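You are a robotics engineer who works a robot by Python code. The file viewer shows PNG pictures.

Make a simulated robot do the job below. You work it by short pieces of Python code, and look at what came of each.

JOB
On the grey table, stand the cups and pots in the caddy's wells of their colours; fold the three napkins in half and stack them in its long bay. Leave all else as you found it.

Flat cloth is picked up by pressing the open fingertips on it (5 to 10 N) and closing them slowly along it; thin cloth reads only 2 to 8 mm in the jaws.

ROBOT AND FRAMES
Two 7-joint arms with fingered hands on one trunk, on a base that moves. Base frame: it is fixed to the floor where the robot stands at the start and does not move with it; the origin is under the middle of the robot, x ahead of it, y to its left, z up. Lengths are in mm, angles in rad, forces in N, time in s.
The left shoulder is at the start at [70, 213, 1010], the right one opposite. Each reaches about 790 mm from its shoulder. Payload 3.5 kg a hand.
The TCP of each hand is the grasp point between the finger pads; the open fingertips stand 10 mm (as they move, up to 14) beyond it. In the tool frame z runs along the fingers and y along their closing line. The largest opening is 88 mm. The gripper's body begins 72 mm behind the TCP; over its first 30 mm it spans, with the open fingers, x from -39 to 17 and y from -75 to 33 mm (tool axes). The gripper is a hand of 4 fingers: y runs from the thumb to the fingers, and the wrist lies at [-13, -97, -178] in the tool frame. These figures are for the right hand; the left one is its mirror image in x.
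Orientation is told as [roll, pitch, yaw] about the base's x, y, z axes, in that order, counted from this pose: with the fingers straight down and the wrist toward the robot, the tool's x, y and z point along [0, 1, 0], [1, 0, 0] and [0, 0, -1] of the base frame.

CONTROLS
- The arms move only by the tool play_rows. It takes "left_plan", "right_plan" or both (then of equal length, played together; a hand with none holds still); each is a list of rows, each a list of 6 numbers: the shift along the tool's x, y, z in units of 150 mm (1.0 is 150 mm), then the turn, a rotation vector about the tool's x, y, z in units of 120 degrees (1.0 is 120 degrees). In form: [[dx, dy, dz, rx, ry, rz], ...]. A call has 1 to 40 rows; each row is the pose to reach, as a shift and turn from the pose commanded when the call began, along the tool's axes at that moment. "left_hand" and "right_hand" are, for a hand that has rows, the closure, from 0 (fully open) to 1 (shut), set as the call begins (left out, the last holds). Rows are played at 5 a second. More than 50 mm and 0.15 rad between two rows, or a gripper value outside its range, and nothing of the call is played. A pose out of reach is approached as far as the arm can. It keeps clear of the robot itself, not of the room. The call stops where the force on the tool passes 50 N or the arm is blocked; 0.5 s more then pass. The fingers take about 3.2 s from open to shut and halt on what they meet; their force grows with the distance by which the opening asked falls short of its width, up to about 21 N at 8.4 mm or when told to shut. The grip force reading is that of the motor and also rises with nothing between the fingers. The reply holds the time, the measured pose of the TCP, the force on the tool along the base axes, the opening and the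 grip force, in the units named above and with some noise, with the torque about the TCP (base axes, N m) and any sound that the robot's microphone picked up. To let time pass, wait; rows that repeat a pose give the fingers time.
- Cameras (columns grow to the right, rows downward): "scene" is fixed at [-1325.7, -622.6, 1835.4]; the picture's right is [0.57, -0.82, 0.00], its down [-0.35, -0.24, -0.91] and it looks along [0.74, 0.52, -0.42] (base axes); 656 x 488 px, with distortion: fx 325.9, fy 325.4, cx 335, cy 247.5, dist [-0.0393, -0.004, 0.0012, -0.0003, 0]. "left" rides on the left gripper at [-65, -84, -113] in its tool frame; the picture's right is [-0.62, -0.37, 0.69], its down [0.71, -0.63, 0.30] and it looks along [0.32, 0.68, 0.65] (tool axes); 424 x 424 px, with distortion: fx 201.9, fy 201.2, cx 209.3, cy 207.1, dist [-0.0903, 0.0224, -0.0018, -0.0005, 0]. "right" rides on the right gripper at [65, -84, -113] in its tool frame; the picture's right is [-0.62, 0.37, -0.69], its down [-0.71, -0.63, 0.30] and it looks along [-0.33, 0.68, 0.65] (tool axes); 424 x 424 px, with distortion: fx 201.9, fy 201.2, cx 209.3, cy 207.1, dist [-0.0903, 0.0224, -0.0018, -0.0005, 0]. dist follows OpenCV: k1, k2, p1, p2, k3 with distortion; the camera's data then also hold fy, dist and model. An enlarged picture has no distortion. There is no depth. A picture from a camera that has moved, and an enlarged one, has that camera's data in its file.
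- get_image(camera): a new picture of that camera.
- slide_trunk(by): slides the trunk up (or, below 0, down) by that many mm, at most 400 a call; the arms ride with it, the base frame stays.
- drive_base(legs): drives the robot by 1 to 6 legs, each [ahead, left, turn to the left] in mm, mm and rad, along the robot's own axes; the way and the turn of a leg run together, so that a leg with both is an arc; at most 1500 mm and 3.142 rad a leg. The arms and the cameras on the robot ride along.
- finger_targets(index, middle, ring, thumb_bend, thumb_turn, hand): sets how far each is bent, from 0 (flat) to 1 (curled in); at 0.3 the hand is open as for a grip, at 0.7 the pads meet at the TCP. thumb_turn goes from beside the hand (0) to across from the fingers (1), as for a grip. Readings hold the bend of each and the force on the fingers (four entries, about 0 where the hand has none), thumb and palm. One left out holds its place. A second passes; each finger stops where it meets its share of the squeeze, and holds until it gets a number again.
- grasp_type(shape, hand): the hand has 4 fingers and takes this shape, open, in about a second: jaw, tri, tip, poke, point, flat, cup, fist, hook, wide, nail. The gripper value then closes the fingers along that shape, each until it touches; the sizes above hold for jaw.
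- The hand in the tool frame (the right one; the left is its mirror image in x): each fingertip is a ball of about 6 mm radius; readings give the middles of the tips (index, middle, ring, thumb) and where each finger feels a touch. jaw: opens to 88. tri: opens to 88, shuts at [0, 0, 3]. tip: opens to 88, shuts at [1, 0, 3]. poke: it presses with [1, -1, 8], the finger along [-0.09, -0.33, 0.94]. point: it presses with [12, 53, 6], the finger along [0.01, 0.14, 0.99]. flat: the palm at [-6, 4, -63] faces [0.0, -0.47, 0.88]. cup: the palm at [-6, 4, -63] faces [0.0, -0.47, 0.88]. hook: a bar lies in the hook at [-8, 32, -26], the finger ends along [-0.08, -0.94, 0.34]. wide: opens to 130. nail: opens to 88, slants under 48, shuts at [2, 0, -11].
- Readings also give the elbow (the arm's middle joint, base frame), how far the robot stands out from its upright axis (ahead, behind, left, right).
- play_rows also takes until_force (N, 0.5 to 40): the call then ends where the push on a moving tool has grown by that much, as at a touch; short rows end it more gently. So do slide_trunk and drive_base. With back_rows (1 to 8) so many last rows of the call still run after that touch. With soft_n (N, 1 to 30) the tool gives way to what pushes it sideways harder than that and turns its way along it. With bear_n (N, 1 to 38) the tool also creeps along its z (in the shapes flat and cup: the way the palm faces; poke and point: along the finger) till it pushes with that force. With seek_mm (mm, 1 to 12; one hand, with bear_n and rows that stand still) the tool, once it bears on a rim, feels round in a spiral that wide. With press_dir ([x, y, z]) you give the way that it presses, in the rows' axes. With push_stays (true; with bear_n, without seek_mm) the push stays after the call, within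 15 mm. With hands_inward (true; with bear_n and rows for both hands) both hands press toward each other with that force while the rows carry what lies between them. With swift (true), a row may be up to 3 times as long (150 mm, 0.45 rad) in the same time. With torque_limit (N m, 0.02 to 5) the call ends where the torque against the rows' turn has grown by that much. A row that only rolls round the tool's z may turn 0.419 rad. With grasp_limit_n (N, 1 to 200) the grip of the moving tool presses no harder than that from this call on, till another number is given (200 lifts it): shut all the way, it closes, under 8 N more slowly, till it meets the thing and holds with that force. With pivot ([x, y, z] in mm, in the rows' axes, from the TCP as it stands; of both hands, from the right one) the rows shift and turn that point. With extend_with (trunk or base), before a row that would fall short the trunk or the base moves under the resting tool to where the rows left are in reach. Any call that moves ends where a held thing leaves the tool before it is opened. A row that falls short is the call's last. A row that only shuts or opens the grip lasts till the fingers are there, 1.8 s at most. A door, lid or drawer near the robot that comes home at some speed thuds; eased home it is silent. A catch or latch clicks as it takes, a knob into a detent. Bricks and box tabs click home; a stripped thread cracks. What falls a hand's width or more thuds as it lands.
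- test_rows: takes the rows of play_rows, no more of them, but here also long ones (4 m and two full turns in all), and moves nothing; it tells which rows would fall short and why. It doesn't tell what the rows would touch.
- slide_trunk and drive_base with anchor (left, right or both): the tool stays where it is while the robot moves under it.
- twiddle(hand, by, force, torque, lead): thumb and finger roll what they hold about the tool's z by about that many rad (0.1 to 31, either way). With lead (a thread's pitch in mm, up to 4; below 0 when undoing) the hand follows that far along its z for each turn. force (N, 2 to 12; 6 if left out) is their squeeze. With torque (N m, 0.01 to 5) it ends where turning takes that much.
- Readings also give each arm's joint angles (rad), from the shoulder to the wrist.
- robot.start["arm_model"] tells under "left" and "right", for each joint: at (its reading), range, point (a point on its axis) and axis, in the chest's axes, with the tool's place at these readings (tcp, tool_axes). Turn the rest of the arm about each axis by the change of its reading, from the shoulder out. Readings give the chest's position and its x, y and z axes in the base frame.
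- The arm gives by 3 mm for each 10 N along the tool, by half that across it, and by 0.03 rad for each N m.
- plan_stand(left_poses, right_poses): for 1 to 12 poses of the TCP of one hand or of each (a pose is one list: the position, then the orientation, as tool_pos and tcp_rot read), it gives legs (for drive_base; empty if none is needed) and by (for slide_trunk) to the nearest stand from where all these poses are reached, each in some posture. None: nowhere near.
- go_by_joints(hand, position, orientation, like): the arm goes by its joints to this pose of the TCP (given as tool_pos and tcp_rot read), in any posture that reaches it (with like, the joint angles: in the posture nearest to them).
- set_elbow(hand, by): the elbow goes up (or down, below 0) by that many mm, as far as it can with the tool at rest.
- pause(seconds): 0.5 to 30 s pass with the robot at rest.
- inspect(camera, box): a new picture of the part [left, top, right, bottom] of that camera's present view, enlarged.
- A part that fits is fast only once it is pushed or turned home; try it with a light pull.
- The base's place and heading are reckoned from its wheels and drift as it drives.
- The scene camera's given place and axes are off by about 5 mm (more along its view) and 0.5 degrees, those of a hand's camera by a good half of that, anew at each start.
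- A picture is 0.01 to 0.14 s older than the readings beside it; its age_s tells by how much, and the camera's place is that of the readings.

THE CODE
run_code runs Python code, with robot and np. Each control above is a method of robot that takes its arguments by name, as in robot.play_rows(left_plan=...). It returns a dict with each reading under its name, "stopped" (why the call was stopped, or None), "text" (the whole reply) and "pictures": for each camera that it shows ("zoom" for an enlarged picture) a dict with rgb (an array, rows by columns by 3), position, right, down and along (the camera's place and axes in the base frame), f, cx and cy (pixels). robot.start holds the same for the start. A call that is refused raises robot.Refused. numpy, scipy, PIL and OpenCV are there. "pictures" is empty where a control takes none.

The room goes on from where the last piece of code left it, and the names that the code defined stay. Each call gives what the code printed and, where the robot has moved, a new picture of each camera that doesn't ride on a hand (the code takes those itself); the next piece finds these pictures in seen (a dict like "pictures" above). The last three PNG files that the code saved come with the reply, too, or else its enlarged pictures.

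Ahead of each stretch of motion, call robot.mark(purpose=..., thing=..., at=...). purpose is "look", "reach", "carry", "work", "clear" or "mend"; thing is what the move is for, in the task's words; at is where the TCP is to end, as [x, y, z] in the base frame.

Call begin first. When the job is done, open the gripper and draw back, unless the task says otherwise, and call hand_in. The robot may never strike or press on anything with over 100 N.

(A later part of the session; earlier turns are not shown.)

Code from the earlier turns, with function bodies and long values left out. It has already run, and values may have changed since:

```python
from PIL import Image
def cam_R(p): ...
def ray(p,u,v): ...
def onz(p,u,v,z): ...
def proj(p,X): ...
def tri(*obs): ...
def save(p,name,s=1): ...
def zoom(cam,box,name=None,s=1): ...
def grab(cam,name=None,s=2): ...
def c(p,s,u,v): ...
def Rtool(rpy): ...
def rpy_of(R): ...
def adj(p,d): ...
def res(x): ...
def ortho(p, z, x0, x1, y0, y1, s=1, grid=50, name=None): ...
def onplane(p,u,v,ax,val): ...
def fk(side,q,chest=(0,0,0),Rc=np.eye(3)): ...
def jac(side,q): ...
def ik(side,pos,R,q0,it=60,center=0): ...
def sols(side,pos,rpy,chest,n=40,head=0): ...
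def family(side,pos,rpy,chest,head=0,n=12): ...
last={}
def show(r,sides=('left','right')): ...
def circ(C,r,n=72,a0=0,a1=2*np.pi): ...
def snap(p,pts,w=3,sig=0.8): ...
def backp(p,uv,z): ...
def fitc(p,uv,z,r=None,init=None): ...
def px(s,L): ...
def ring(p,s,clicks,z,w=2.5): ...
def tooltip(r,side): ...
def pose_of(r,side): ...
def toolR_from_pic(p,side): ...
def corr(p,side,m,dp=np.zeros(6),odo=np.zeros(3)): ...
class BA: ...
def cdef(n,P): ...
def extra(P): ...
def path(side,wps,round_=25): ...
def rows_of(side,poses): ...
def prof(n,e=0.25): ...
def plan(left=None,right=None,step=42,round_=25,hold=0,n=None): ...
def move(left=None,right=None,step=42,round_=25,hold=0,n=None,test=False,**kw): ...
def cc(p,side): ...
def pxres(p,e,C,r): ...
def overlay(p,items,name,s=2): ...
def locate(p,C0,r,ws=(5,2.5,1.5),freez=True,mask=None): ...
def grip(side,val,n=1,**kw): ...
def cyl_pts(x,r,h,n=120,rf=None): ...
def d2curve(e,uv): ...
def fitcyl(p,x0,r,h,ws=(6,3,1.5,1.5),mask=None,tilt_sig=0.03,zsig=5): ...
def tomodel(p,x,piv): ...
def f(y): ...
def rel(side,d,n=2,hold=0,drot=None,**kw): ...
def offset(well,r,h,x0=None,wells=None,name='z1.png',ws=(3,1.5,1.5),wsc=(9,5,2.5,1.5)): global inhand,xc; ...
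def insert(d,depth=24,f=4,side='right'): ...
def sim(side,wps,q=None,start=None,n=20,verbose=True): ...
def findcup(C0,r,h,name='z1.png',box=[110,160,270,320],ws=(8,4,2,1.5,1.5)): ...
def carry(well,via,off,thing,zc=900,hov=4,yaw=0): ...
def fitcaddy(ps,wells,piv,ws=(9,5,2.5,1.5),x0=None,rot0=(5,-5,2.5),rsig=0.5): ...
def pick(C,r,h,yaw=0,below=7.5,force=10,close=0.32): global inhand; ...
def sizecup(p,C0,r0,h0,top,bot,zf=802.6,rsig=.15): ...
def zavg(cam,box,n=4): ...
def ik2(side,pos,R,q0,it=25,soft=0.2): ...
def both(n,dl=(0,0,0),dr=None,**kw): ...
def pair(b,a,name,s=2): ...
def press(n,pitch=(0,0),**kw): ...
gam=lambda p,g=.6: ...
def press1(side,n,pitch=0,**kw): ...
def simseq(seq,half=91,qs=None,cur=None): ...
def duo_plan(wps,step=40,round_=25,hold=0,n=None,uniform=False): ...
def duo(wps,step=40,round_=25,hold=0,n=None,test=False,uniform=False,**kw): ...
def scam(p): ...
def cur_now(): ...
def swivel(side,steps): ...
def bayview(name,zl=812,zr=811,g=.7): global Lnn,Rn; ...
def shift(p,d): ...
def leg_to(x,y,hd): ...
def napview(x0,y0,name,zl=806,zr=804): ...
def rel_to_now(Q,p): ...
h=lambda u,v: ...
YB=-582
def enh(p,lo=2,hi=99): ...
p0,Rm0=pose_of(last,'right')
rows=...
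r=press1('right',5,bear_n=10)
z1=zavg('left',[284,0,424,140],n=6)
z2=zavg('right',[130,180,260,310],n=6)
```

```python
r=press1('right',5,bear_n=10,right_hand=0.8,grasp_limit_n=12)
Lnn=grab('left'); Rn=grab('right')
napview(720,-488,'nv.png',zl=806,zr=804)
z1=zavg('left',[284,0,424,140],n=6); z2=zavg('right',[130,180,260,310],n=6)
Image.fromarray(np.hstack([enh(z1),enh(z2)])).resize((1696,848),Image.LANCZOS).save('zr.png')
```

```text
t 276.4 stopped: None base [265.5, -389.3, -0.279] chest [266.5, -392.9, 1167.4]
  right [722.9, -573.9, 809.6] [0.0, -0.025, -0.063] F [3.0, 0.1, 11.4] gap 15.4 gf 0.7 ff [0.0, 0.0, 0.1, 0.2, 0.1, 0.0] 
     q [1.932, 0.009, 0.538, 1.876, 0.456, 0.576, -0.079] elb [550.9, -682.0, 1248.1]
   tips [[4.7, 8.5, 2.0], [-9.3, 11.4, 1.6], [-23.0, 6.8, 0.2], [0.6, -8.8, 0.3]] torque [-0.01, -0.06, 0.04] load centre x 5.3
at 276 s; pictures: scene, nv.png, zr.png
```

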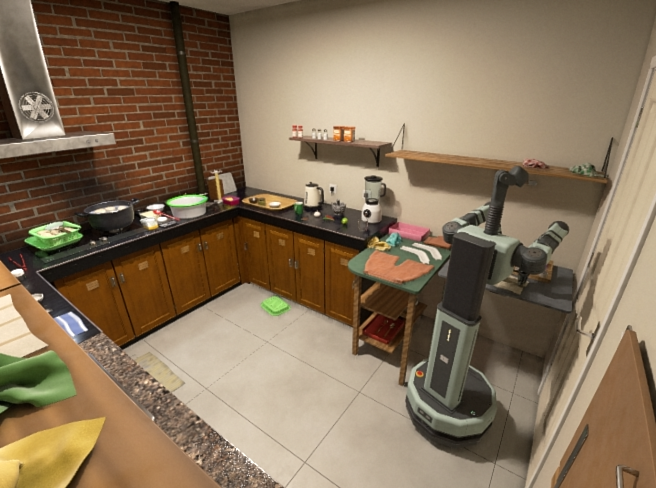

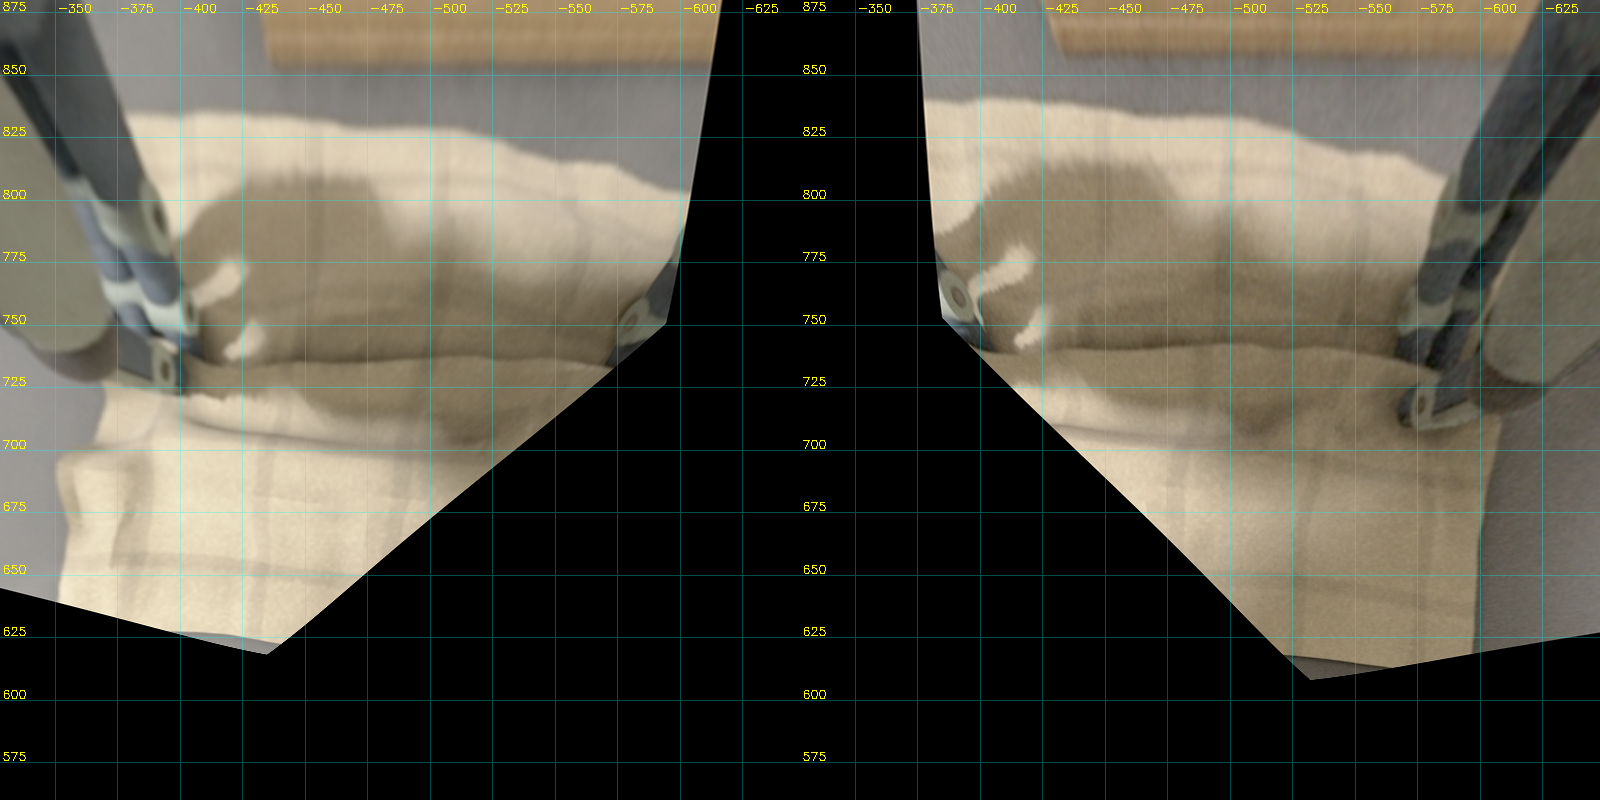

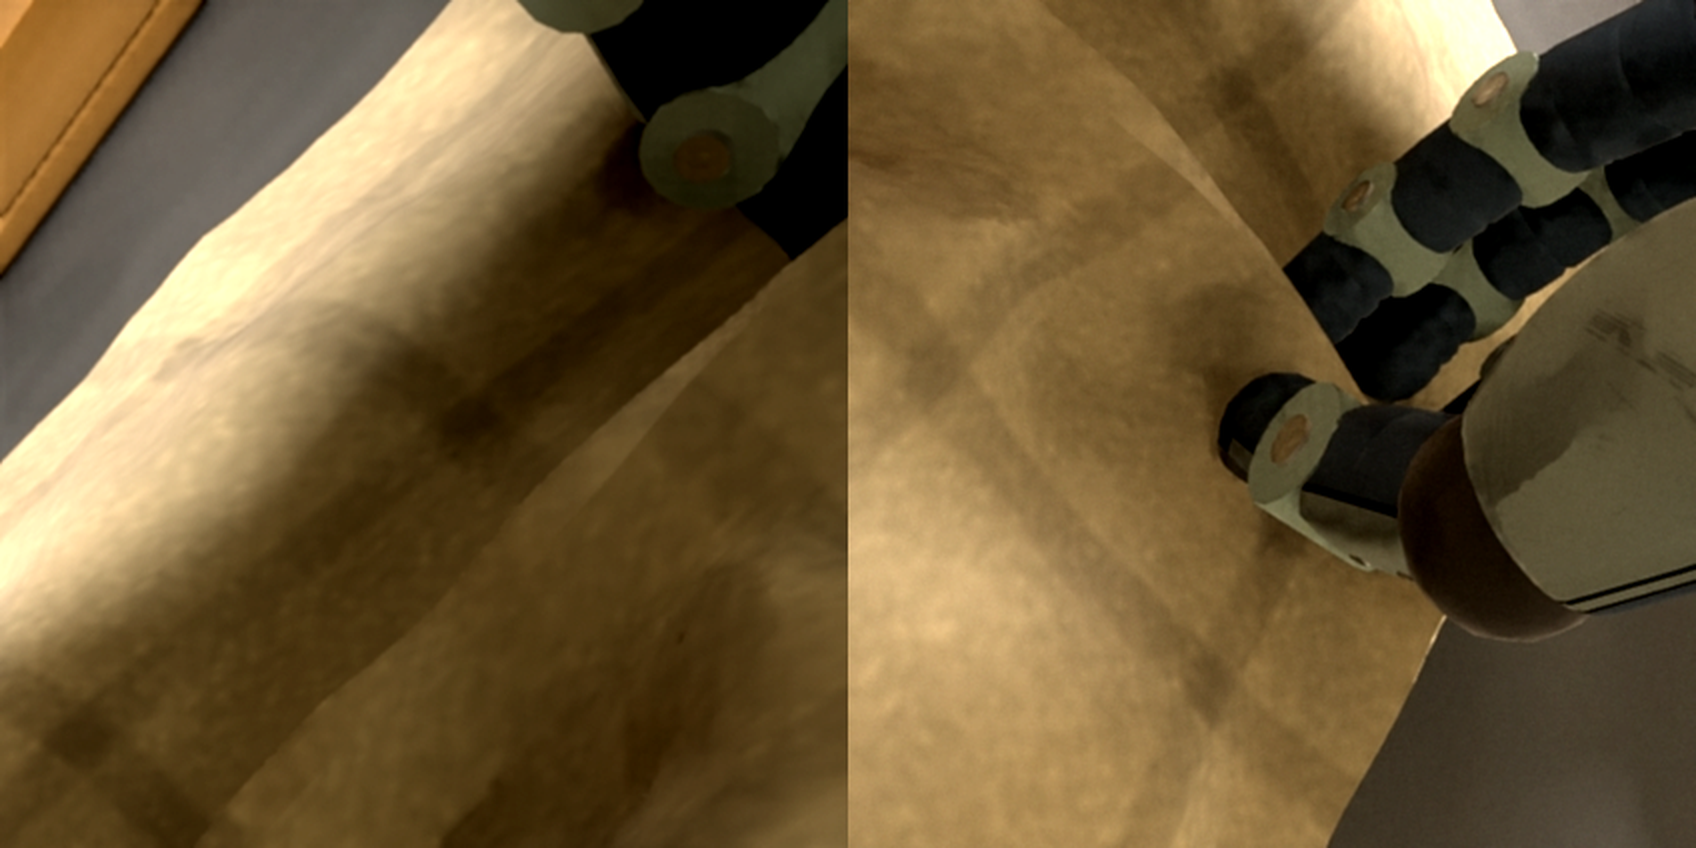

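```python
r=press1('right',5,bear_n=9,right_hand=1.0,grasp_limit_n=12)
Lnn=grab('left'); Rn=grab('right')
napview(720,-488,'nv.png',zl=806,zr=804)
z1=zavg('left',[150,180,280,310],n=6); z2=zavg('right',[130,180,260,310],n=6)
Image.fromarray(np.hstack([enh(z1),enh(z2)])).resize((1696,848),Image.LANCZOS).save('zr.png')
show(r)
```

```text
t 278.0 stopped: None base [265.5, -389.3, -0.279] chest [266.8, -393.1, 1167.4]
  right [722.7, -573.9, 810.1] [0.003, -0.021, -0.064] F [3.0, -0.5, 9.9] gap 9.1 gf 11.8 ff [0.1, 0.0, 0.0, 0.1, 0.0, 0.1] 
     q [1.934, 0.012, 0.538, 1.878, 0.456, 0.571, -0.077] elb [550.1, -683.0, 1249.0]
   tips [[5.1, 6.3, 2.5], [-8.5, 9.6, 3.4], [-22.8, 4.8, 1.6], [1.0, -5.6, -0.2]] torque [-0.05, -0.1, 0.04] load centre x 10.1
t 278.0 stopped: None base [265.5, -389.3, -0.279] chest [266.8, -393.1, 1167.4]
  left [730.9, -400.2, 812.9] [-0.007, -0.024, -0.017] F [-0.4, -0.3, 0.8] gap 2.9 gf 12.1 ff [0.0, 0.0, 0.1, 0.0, 0.0, 0.0] 
     q [2.004, -0.161, 0.442, 2.061, 0.763, 0.574, 0.744] elb [636.0, -338.2, 1265.0]
  right [722.7, -573.9, 810.1] [0.003, -0.021, -0.064] F [3.0, -0.5, 9.9] gap 9.1 gf 11.8 ff [0.1, 0.0, 0.0, 0.1, 0.0, 0.1] 
     q [1.934, 0.012, 0.538, 1.878, 0.456, 0.571, -0.077] elb [550.1, -683.0, 1249.0]
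at 278 s; pictures: scene, nv.png, zr.png
```

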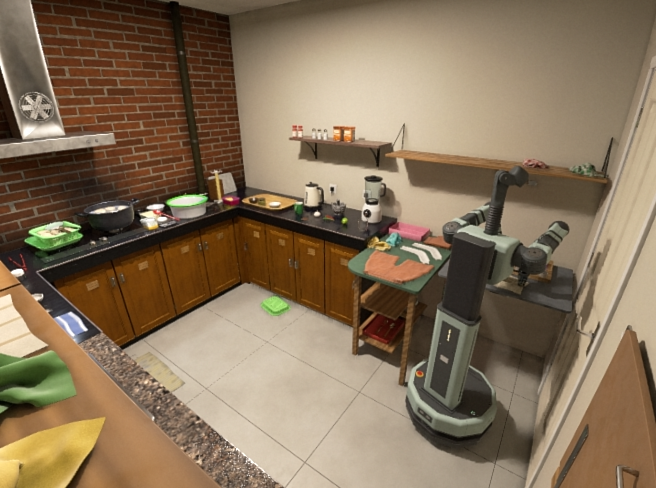

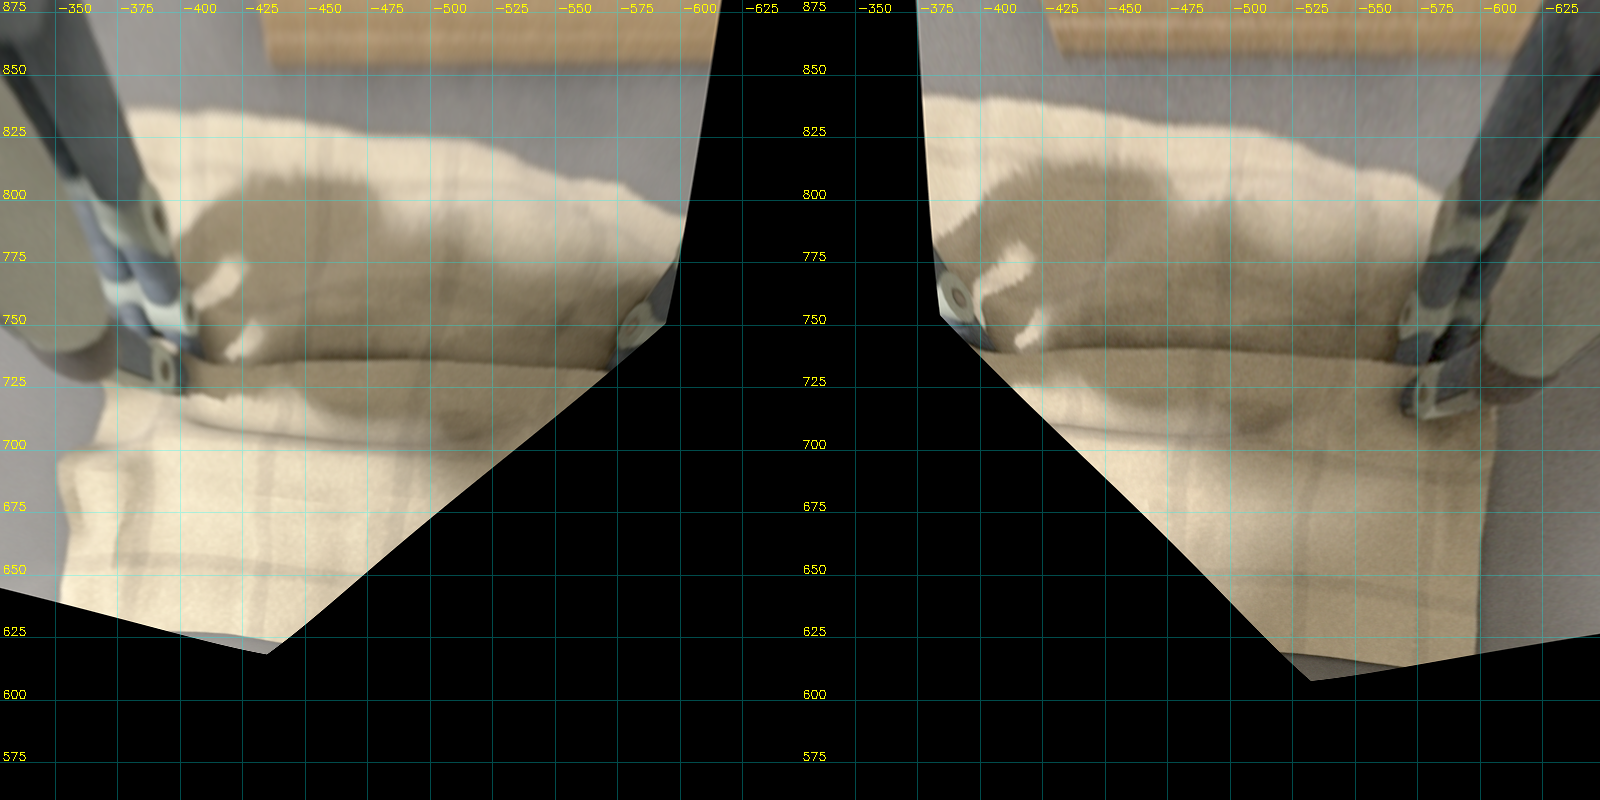

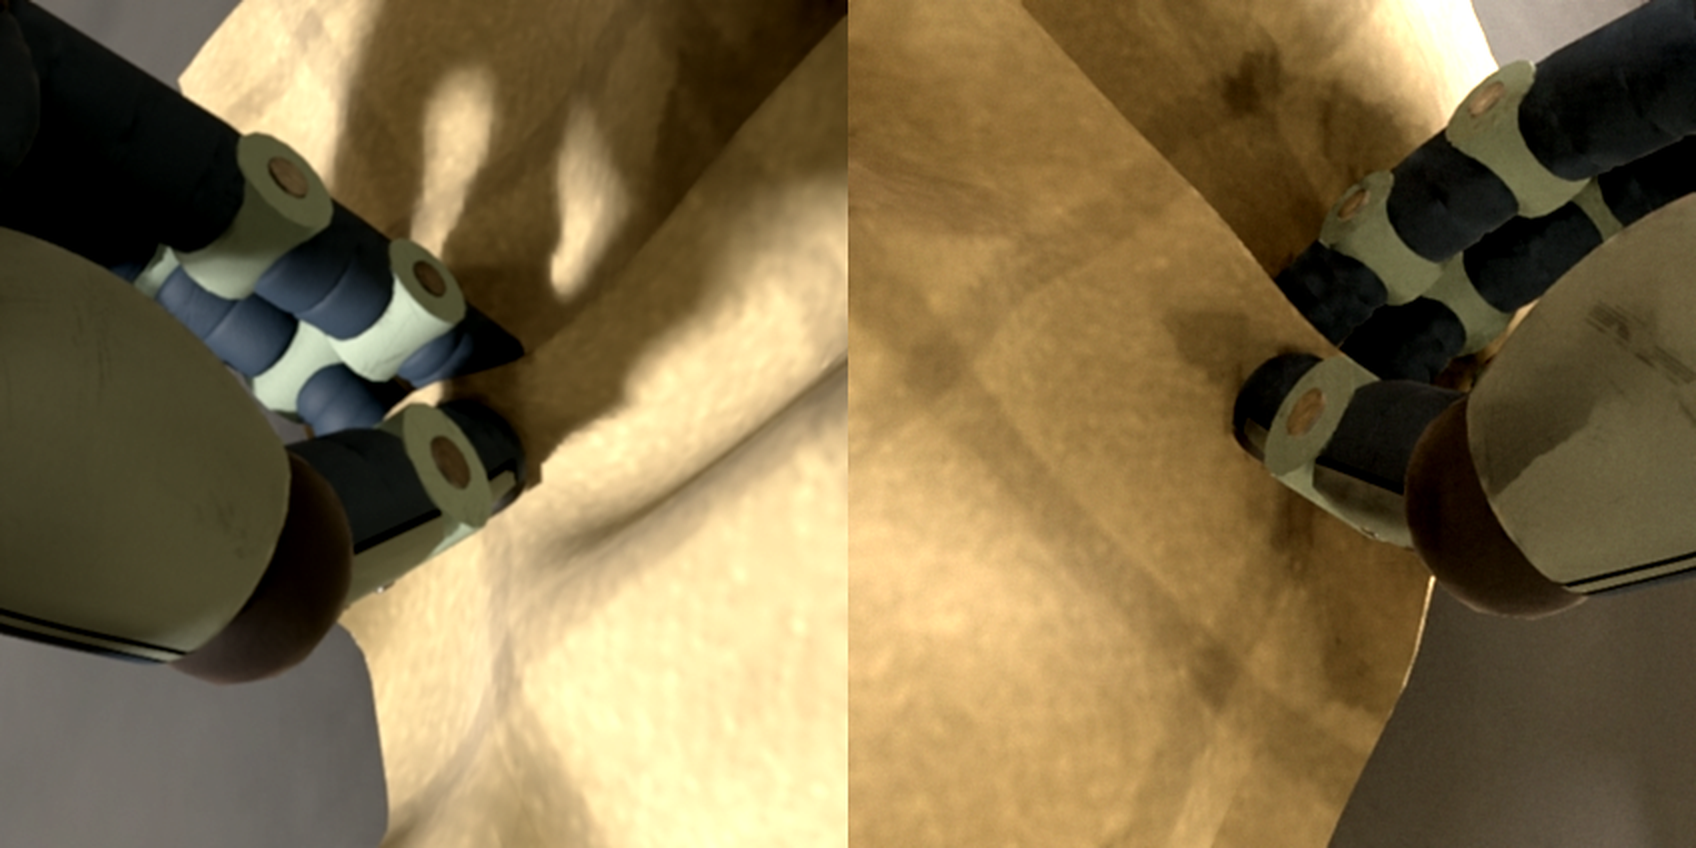

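```python
robot.mark(purpose='work',thing='cream napkin (fold in half)',at=[720,-490,940])
duo([((726,-487,850),-0.045,86.5,-0.01),((722,-492,940),-0.03,86.5,0)],step=13,round_=12)
Rn=grab('right'); Lnn=grab('left')
pair(gam(Lnn),gam(Rn),'pair.png')
```

```text
t 281.2 stopped: None base [265.5, -389.3, -0.279] chest [267.0, -393.4, 1167.3]
  left [724.2, -405.8, 941.1] [0.0, 0.0, -0.035] F [-0.2, -0.4, -0.1] gap 2.4 gf 11.2 ff [0.1, 0.1, 0.0, 0.0, 0.0, 0.0] 
     q [2.447, -0.033, 0.6, 2.253, 0.747, 0.267, 0.649] elb [581.0, -288.1, 1377.9]
  right [717.7, -578.5, 934.5] [0.002, 0.012, -0.031] F [0.1, 0.1, 0.1] gap 7.0 gf 12.0 ff [0.0, 0.1, 0.0, 0.1, 0.0, 0.0] 
     q [2.313, 0.119, 0.634, 2.054, 0.52, 0.29, -0.063] elb [492.9, -697.2, 1349.0]
   spacing 172.9
at 281 s; pictures: scene, pair.png
```

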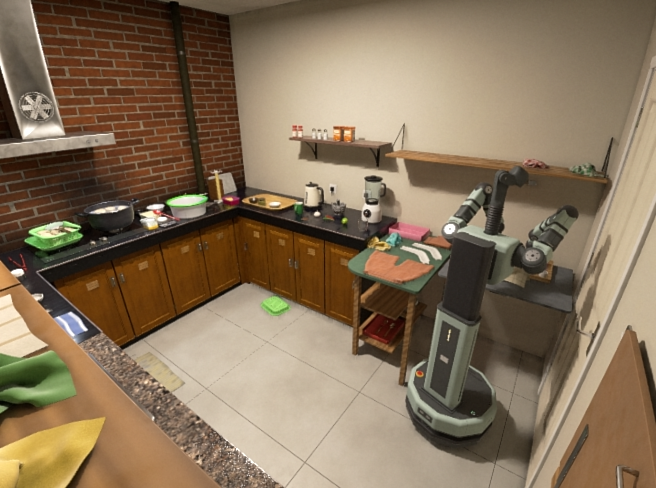

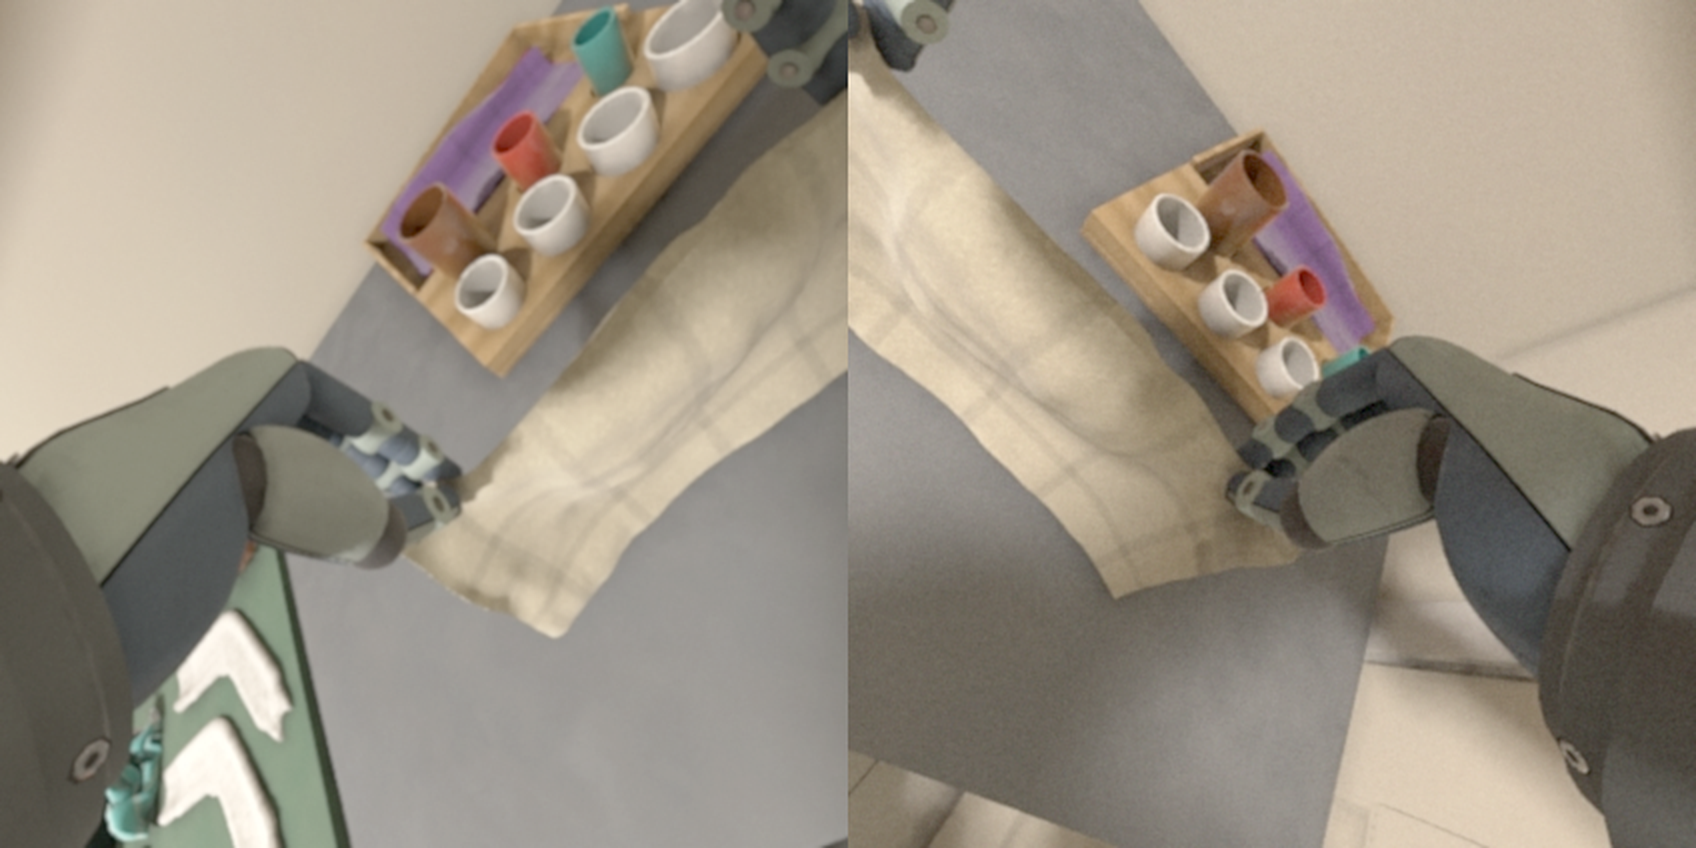

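```python
for Qp in ((481,-389,-0.279),(470,-387,-0.279),(460,-387,-0.279)):
    Qc=(Qp[0]+2,Qp[1]-4,1167,Qp[2]); print(Qp)
    simseq([('start',Qc,(888,YB+4,980)),('a',Qc,(940,YB+4,952)),('b',Qc,(1000,YB+4,928)),('c',Qc,(1060,YB+4,890)),('end',Qc,(1112,YB+4,860)),('up',Qc,(1085,YB+4,935))],half=86.5,cur=cur_now())
```

```text
(481, -389, -0.279)
start   | l e0.000 mg 0.16 q2 -0.24 q4 2.13 q5 0.87 elb [ 746. -340. 1392.] | r e0.000 mg 0.27 q2 0.46 q4 2.24 q5 0.43 elb [ 627. -776. 1376.]
a       | l e0.000 mg 0.16 q2 -0.23 q4 1.98 q5 0.82 elb [ 781. -343. 1364.] | r e0.000 mg 0.30 q2 0.37 q4 2.02 q5 0.38 elb [ 671. -765. 1348.]
b       | l e0.000 mg 0.18 q2 -0.21 q4 1.78 q5 0.74 elb [ 811. -342. 1333.] | r e0.000 mg 0.52 q2 0.28 q4 1.74 q5 0.35 elb [ 711. -747. 1315.]
c       | l e0.000 mg 0.20 q2 -0.20 q4 1.51 q5 0.65 elb [ 840. -346. 1286.] | r e0.000 mg 0.56 q2 0.16 q4 1.39 q5 0.30 elb [ 749. -724. 1263.]
end     | l e0.000 mg 0.20 q2 -0.21 q4 1.22 q5 0.58 elb [ 857. -350. 1238.] | r e0.000 mg 0.45 q2 0.04 q4 0.99 q5 0.28 elb [ 774. -695. 1204.]
up      | l e0.000 mg 0.20 q2 -0.18 q4 1.44 q5 0.64 elb [ 834. -337. 1306.] | r e0.000 mg 0.46 q2 0.13 q4 1.28 q5 0.34 elb [ 749. -713. 1276.]
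(470, -387, -0.279)
start   | l e0.000 mg 0.16 q2 -0.24 q4 2.09 q5 0.86 elb [ 740. -338. 1389.] | r e0.000 mg 0.32 q2 0.44 q4 2.20 q5 0.42 elb [ 621. -773. 1373.]
a       | l e0.000 mg 0.17 q2 -0.23 q4 1.94 q5 0.80 elb [ 773. -341. 1361.] | r e0.000 mg 0.34 q2 0.36 q4 1.97 q5 0.38 elb [ 665. -761. 1345.]
b       | l e0.000 mg 0.18 q2 -0.21 q4 1.73 q5 0.72 elb [ 803. -341. 1330.] | r e0.000 mg 0.57 q2 0.26 q4 1.69 q5 0.34 elb [ 705. -742. 1311.]
c       | l e0.000 mg 0.19 q2 -0.21 q4 1.46 q5 0.64 elb [ 830. -346. 1281.] | r e0.000 mg 0.55 q2 0.15 q4 1.33 q5 0.30 elb [ 742. -718. 1256.]
end     | l e0.000 mg 0.19 q2 -0.21 q4 1.15 q5 0.57 elb [ 847. -350. 1230.] | r e0.000 mg 0.42 q2 0.02 q4 0.89 q5 0.27 elb [ 766. -686. 1192.]
up      | l e0.000 mg 0.19 q2 -0.19 q4 1.39 q5 0.62 elb [ 826. -338. 1299.] | r e0.000 mg 0.43 q2 0.11 q4 1.20 q5 0.34 elb [ 742. -706. 1269.]
(460, -387, -0.279)
start   | l e0.000 mg 0.17 q2 -0.23 q4 2.07 q5 0.85 elb [ 734. -336. 1387.] | r e0.000 mg 0.36 q2 0.43 q4 2.16 q5 0.42 elb [ 617. -770. 1371.]
a       | l e0.000 mg 0.17 q2 -0.22 q4 1.91 q5 0.78 elb [ 766. -340. 1359.] | r e0.000 mg 0.38 q2 0.34 q4 1.93 q5 0.37 elb [ 661. -757. 1343.]
b       | l e0.000 mg 0.18 q2 -0.21 q4 1.70 q5 0.70 elb [ 795. -341. 1327.] | r e0.000 mg 0.62 q2 0.24 q4 1.64 q5 0.34 elb [ 700. -738. 1307.]
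c       | l e0.000 mg 0.19 q2 -0.21 q4 1.42 q5 0.62 elb [ 822. -346. 1277.] | r e0.000 mg 0.53 q2 0.13 q4 1.26 q5 0.30 elb [ 736. -713. 1250.]
end     | l e0.000 mg 0.18 q2 -0.22 q4 1.09 q5 0.56 elb [ 838. -351. 1223.] | r e0.000 mg 0.39 q2 -0.01 q4 0.78 q5 0.27 elb [ 759. -678. 1180.]
up      | l e0.000 mg 0.19 q2 -0.19 q4 1.34 q5 0.61 elb [ 818. -339. 1294.] | r e0.000 mg 0.41 q2 0.09 q4 1.13 q5 0.33 elb [ 737. -700. 1261.]
at 281 s; pictures: none, as the robot has not moved
```

```python
Q=(481,-389,-0.279); YB=-576
cpre,ypre=rel_to_now(Q,(886,YB+3,982)); print(cpre,ypre)
robot.mark(purpose='carry',thing='cream napkin',at=[886,YB,982])
duo([(tuple(cpre),ypre,86.5,0)],step=22)
r=show(robot.drive_base(legs=[leg_to(*Q)]))
bayview('bay.png',834,834)
pair(Lnn,Rn,'pair.png')
```

```text
[ 670.5 -573.3  982. ] 0.0
t 283.5 stopped: None base [265.5, -389.3, -0.279] chest [266.6, -393.8, 1167.2]
  left [670.8, -487.1, 983.4] [0.004, 0.003, 0.0] F [-0.2, -0.2, 0.0] gap 2.4 gf 12.7 ff [0.1, 0.1, 0.0, 0.1, 0.0, 0.0] 
     q [2.587, -0.229, 0.88, 2.157, 0.852, -0.045, 0.873] elb [522.9, -337.0, 1398.0]
  right [670.3, -659.9, 979.3] [0.004, -0.002, 0.002] F [0.1, -0.3, -0.2] gap 7.0 gf 11.6 ff [0.1, 0.1, 0.1, 0.0, 0.1, 0.0] 
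     q [2.538, 0.452, 0.48, 2.258, 0.45, 0.246, -0.342] elb [410.0, -775.9, 1376.0]
   spacing 172.8
t 285.9 stopped: None base [484.0, -391.7, -0.278] chest [486.9, -394.4, 1167.3]
  left [890.7, -488.0, 982.7] [0.004, 0.005, -0.002] F [0.2, -0.7, -0.1] gap 2.4 gf 12.1 ff [0.1, 0.0, 0.1, 0.0, 0.0, 0.1] 
     q [2.585, -0.229, 0.88, 2.155, 0.852, -0.045, 0.871] elb [743.1, -336.9, 1397.1]
  right [890.0, -661.2, 978.9] [0.004, 0.0, 0.002] F [0.2, 0.3, 0.1] gap 7.0 gf 11.9 ff [0.0, 0.0, 0.1, 0.1, 0.0, 0.1] 
     q [2.536, 0.452, 0.48, 2.257, 0.45, 0.244, -0.344] elb [628.9, -777.0, 1376.0]
at 286 s; pictures: scene, bay.png, pair.png
```

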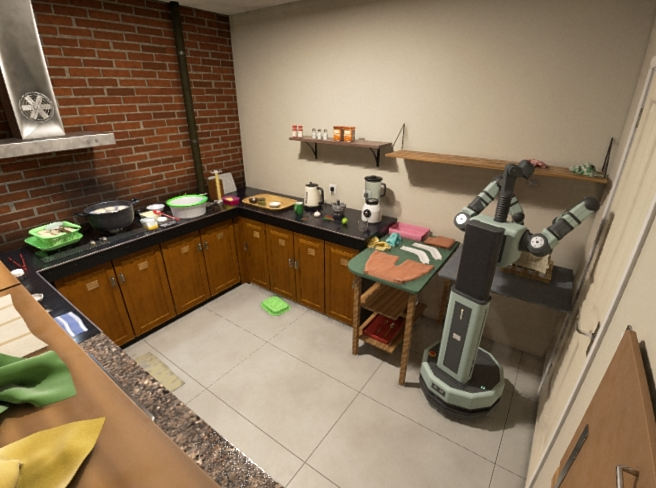

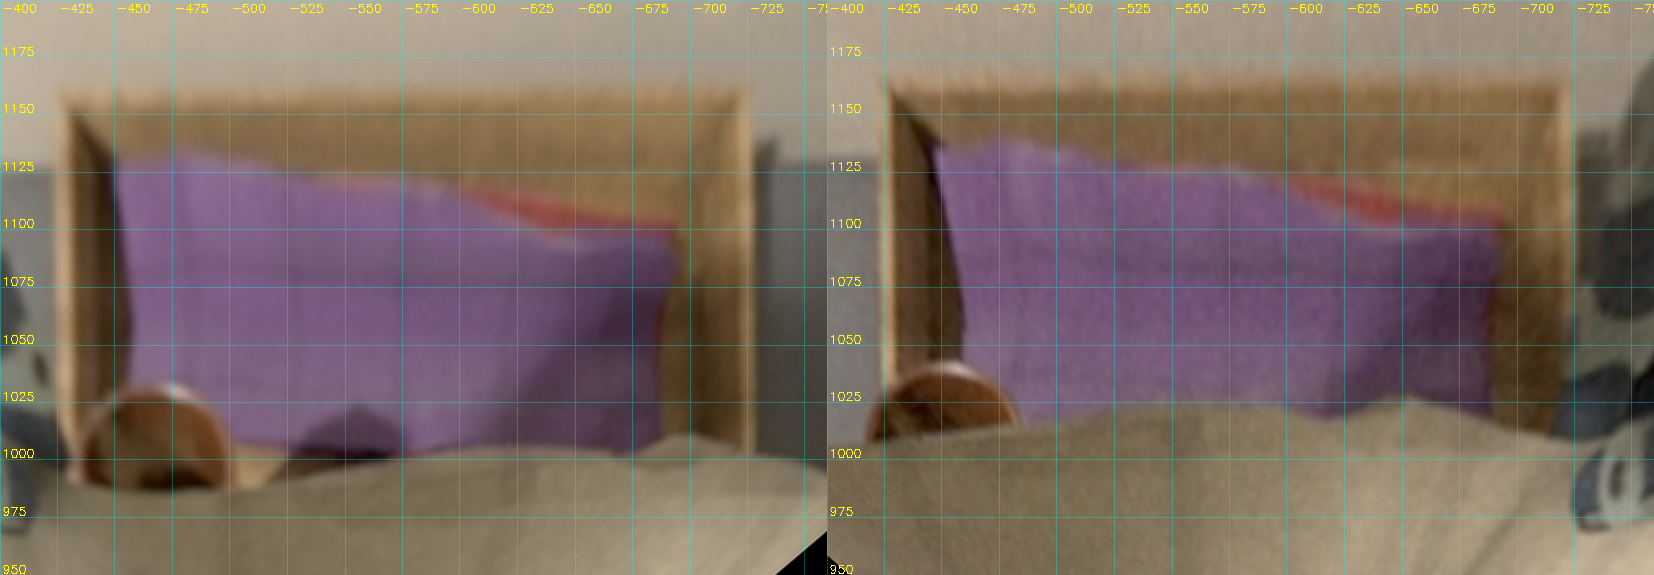

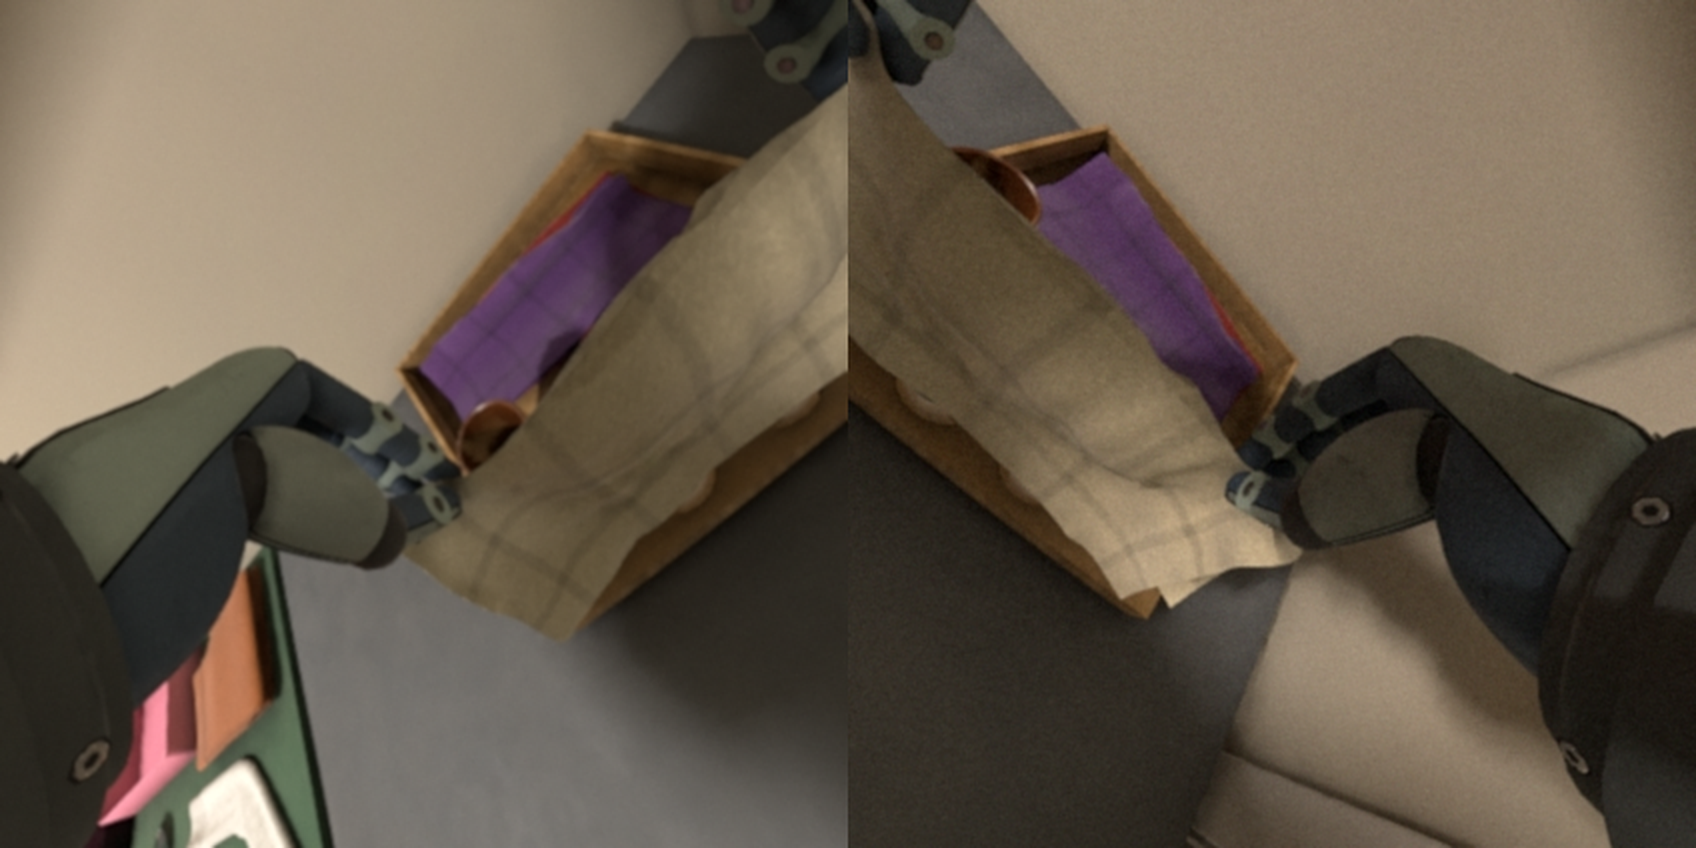

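```python
YB=-571
robot.mark(purpose='carry',thing='cream napkin',at=[1112,YB,858])
duo([((940,YB,954),0,86.5,0),((1000,YB,930),0,86.5,0),((1060,YB,895),0,86.5,0.03)],step=18,round_=20)
bayview('bay.png',820,820)
pair(Lnn,Rn,'pair.png')
```

```text
t 289.7 stopped: None base [484.1, -391.7, -0.278] chest [487.3, -394.1, 1167.3]
  left [1059.6, -483.9, 897.1] [-0.005, 0.025, -0.004] F [-0.1, -0.6, 0.2] gap 2.4 gf 12.1 ff [0.0, 0.0, 0.0, 0.1, 0.0, 0.1] 
     q [2.138, -0.178, 0.459, 1.573, 0.618, 0.014, 0.41] elb [837.8, -339.0, 1300.2]
  right [1059.2, -656.7, 894.3] [-0.003, 0.025, 0.004] F [-0.2, 0.2, 0.4] gap 7.0 gf 12.1 ff [0.0, 0.1, 0.0, 0.0, 0.0, 0.0] 
     q [2.016, 0.141, 0.513, 1.419, 0.328, -0.007, -0.447] elb [750.1, -718.0, 1270.9]
   spacing 172.8
at 290 s; pictures: scene, bay.png, pair.png
```

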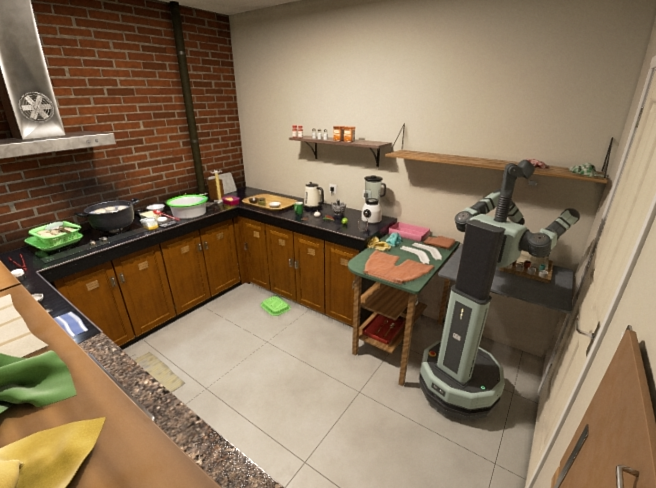

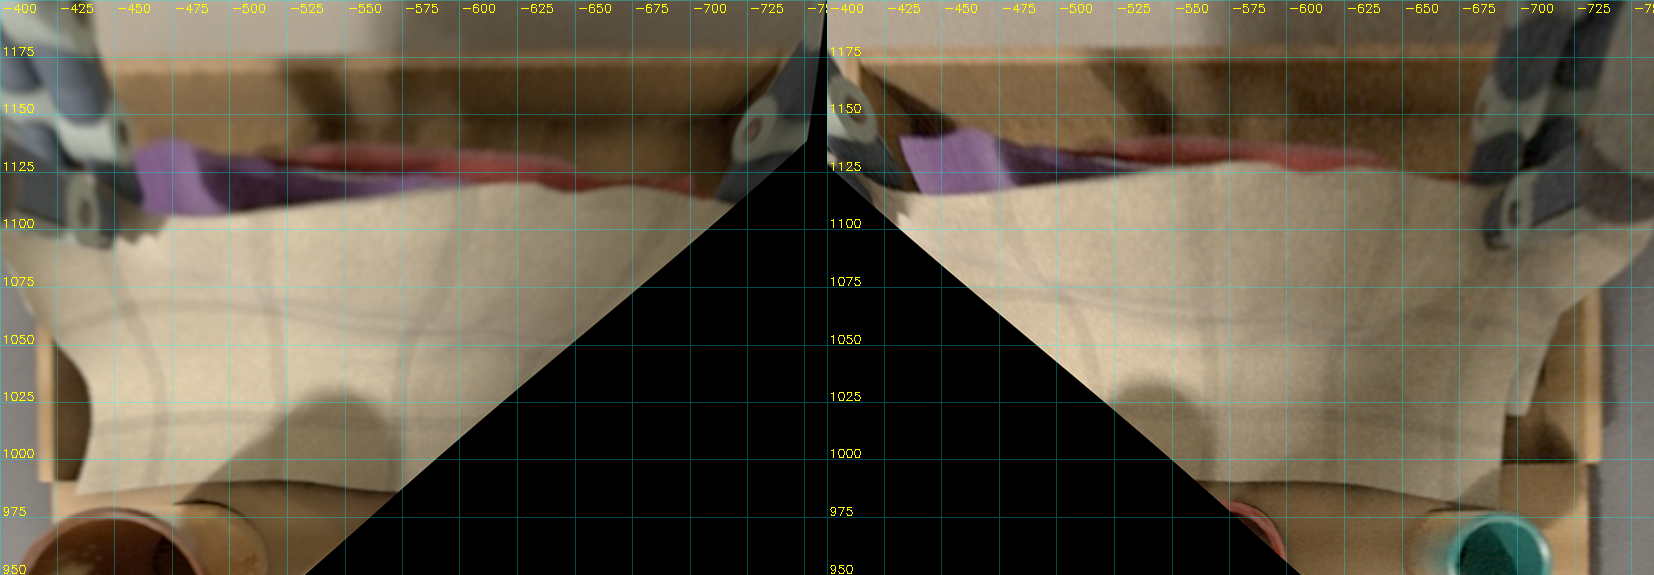

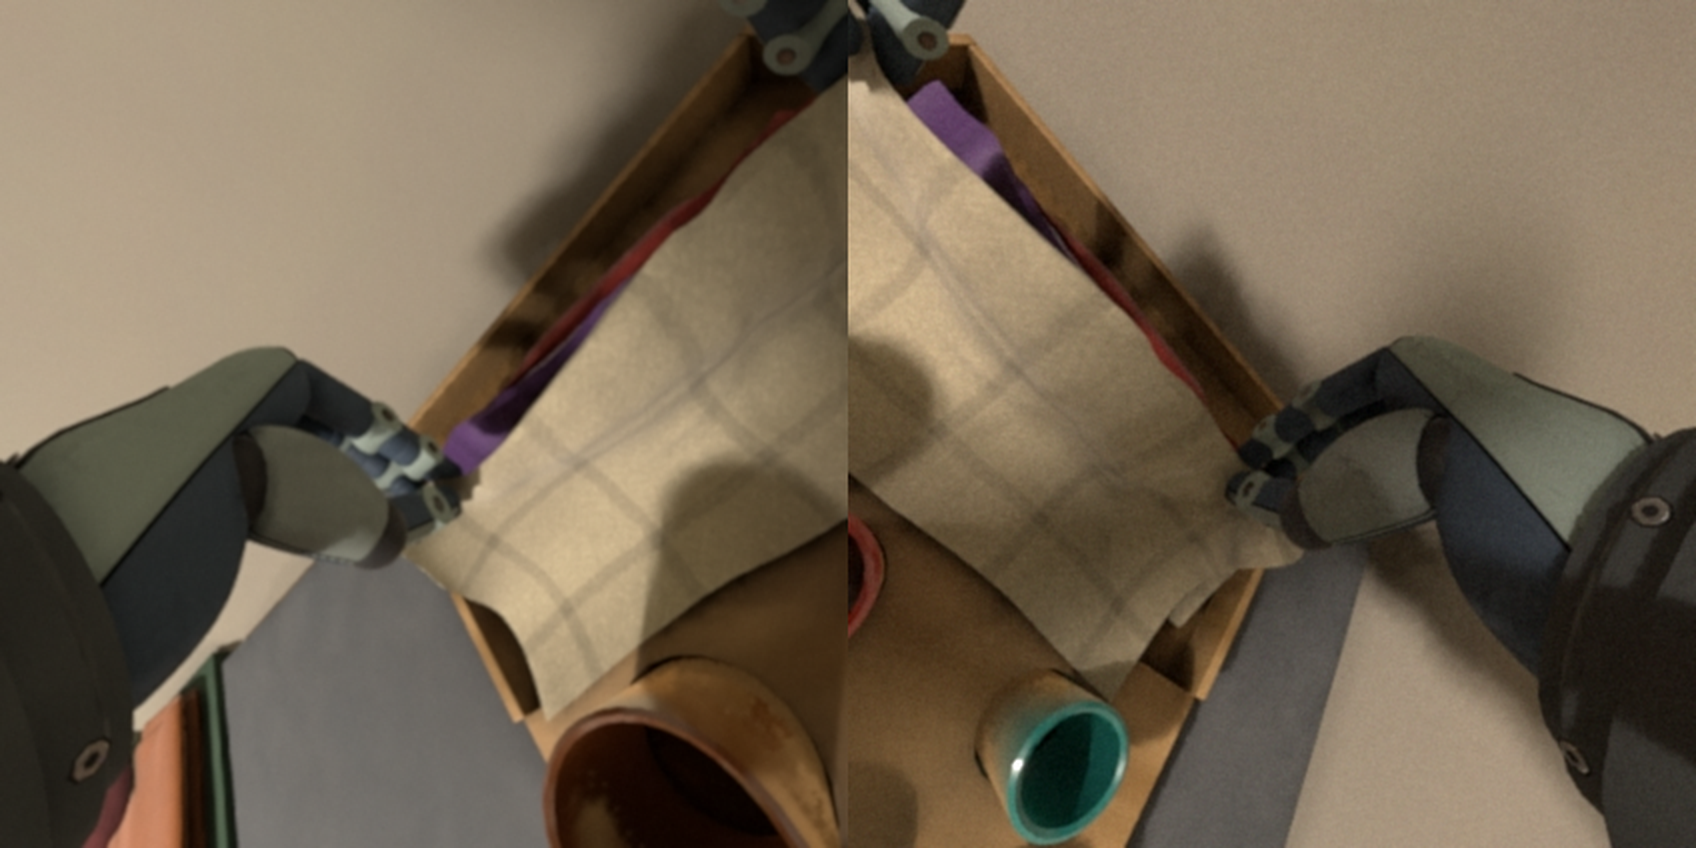

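```python
duo([((1088,-575,872),-0.03,86.5,0.07),((1111,-577,857),-0.05,86.5,0.10)],step=10,round_=10)
bayview('bay.png',822,822)
pair(Lnn,Rn,'pair.png')
```

```text
t 292.1 stopped: None base [484.1, -391.7, -0.278] chest [487.8, -393.8, 1167.4]
  left [1115.4, -490.2, 857.6] [0.0, 0.103, -0.046] F [-0.2, -1.0, 0.0] gap 2.4 gf 12.1 ff [0.0, 0.0, 0.0, 0.1, 0.0, 0.0] 
     q [1.915, -0.178, 0.353, 1.178, 0.506, -0.178, 0.213] elb [861.9, -343.0, 1239.1]
  right [1107.5, -663.3, 855.2] [0.003, 0.102, -0.056] F [0.4, 0.4, 0.2] gap 7.0 gf 12.1 ff [0.1, 0.0, 0.0, 0.0, 0.0, 0.0] 
     q [1.777, -0.003, 0.482, 0.93, 0.354, -0.272, -0.443] elb [779.1, -681.9, 1203.0]
   spacing 173.3
at 292 s; pictures: scene, bay.png, pair.png
```

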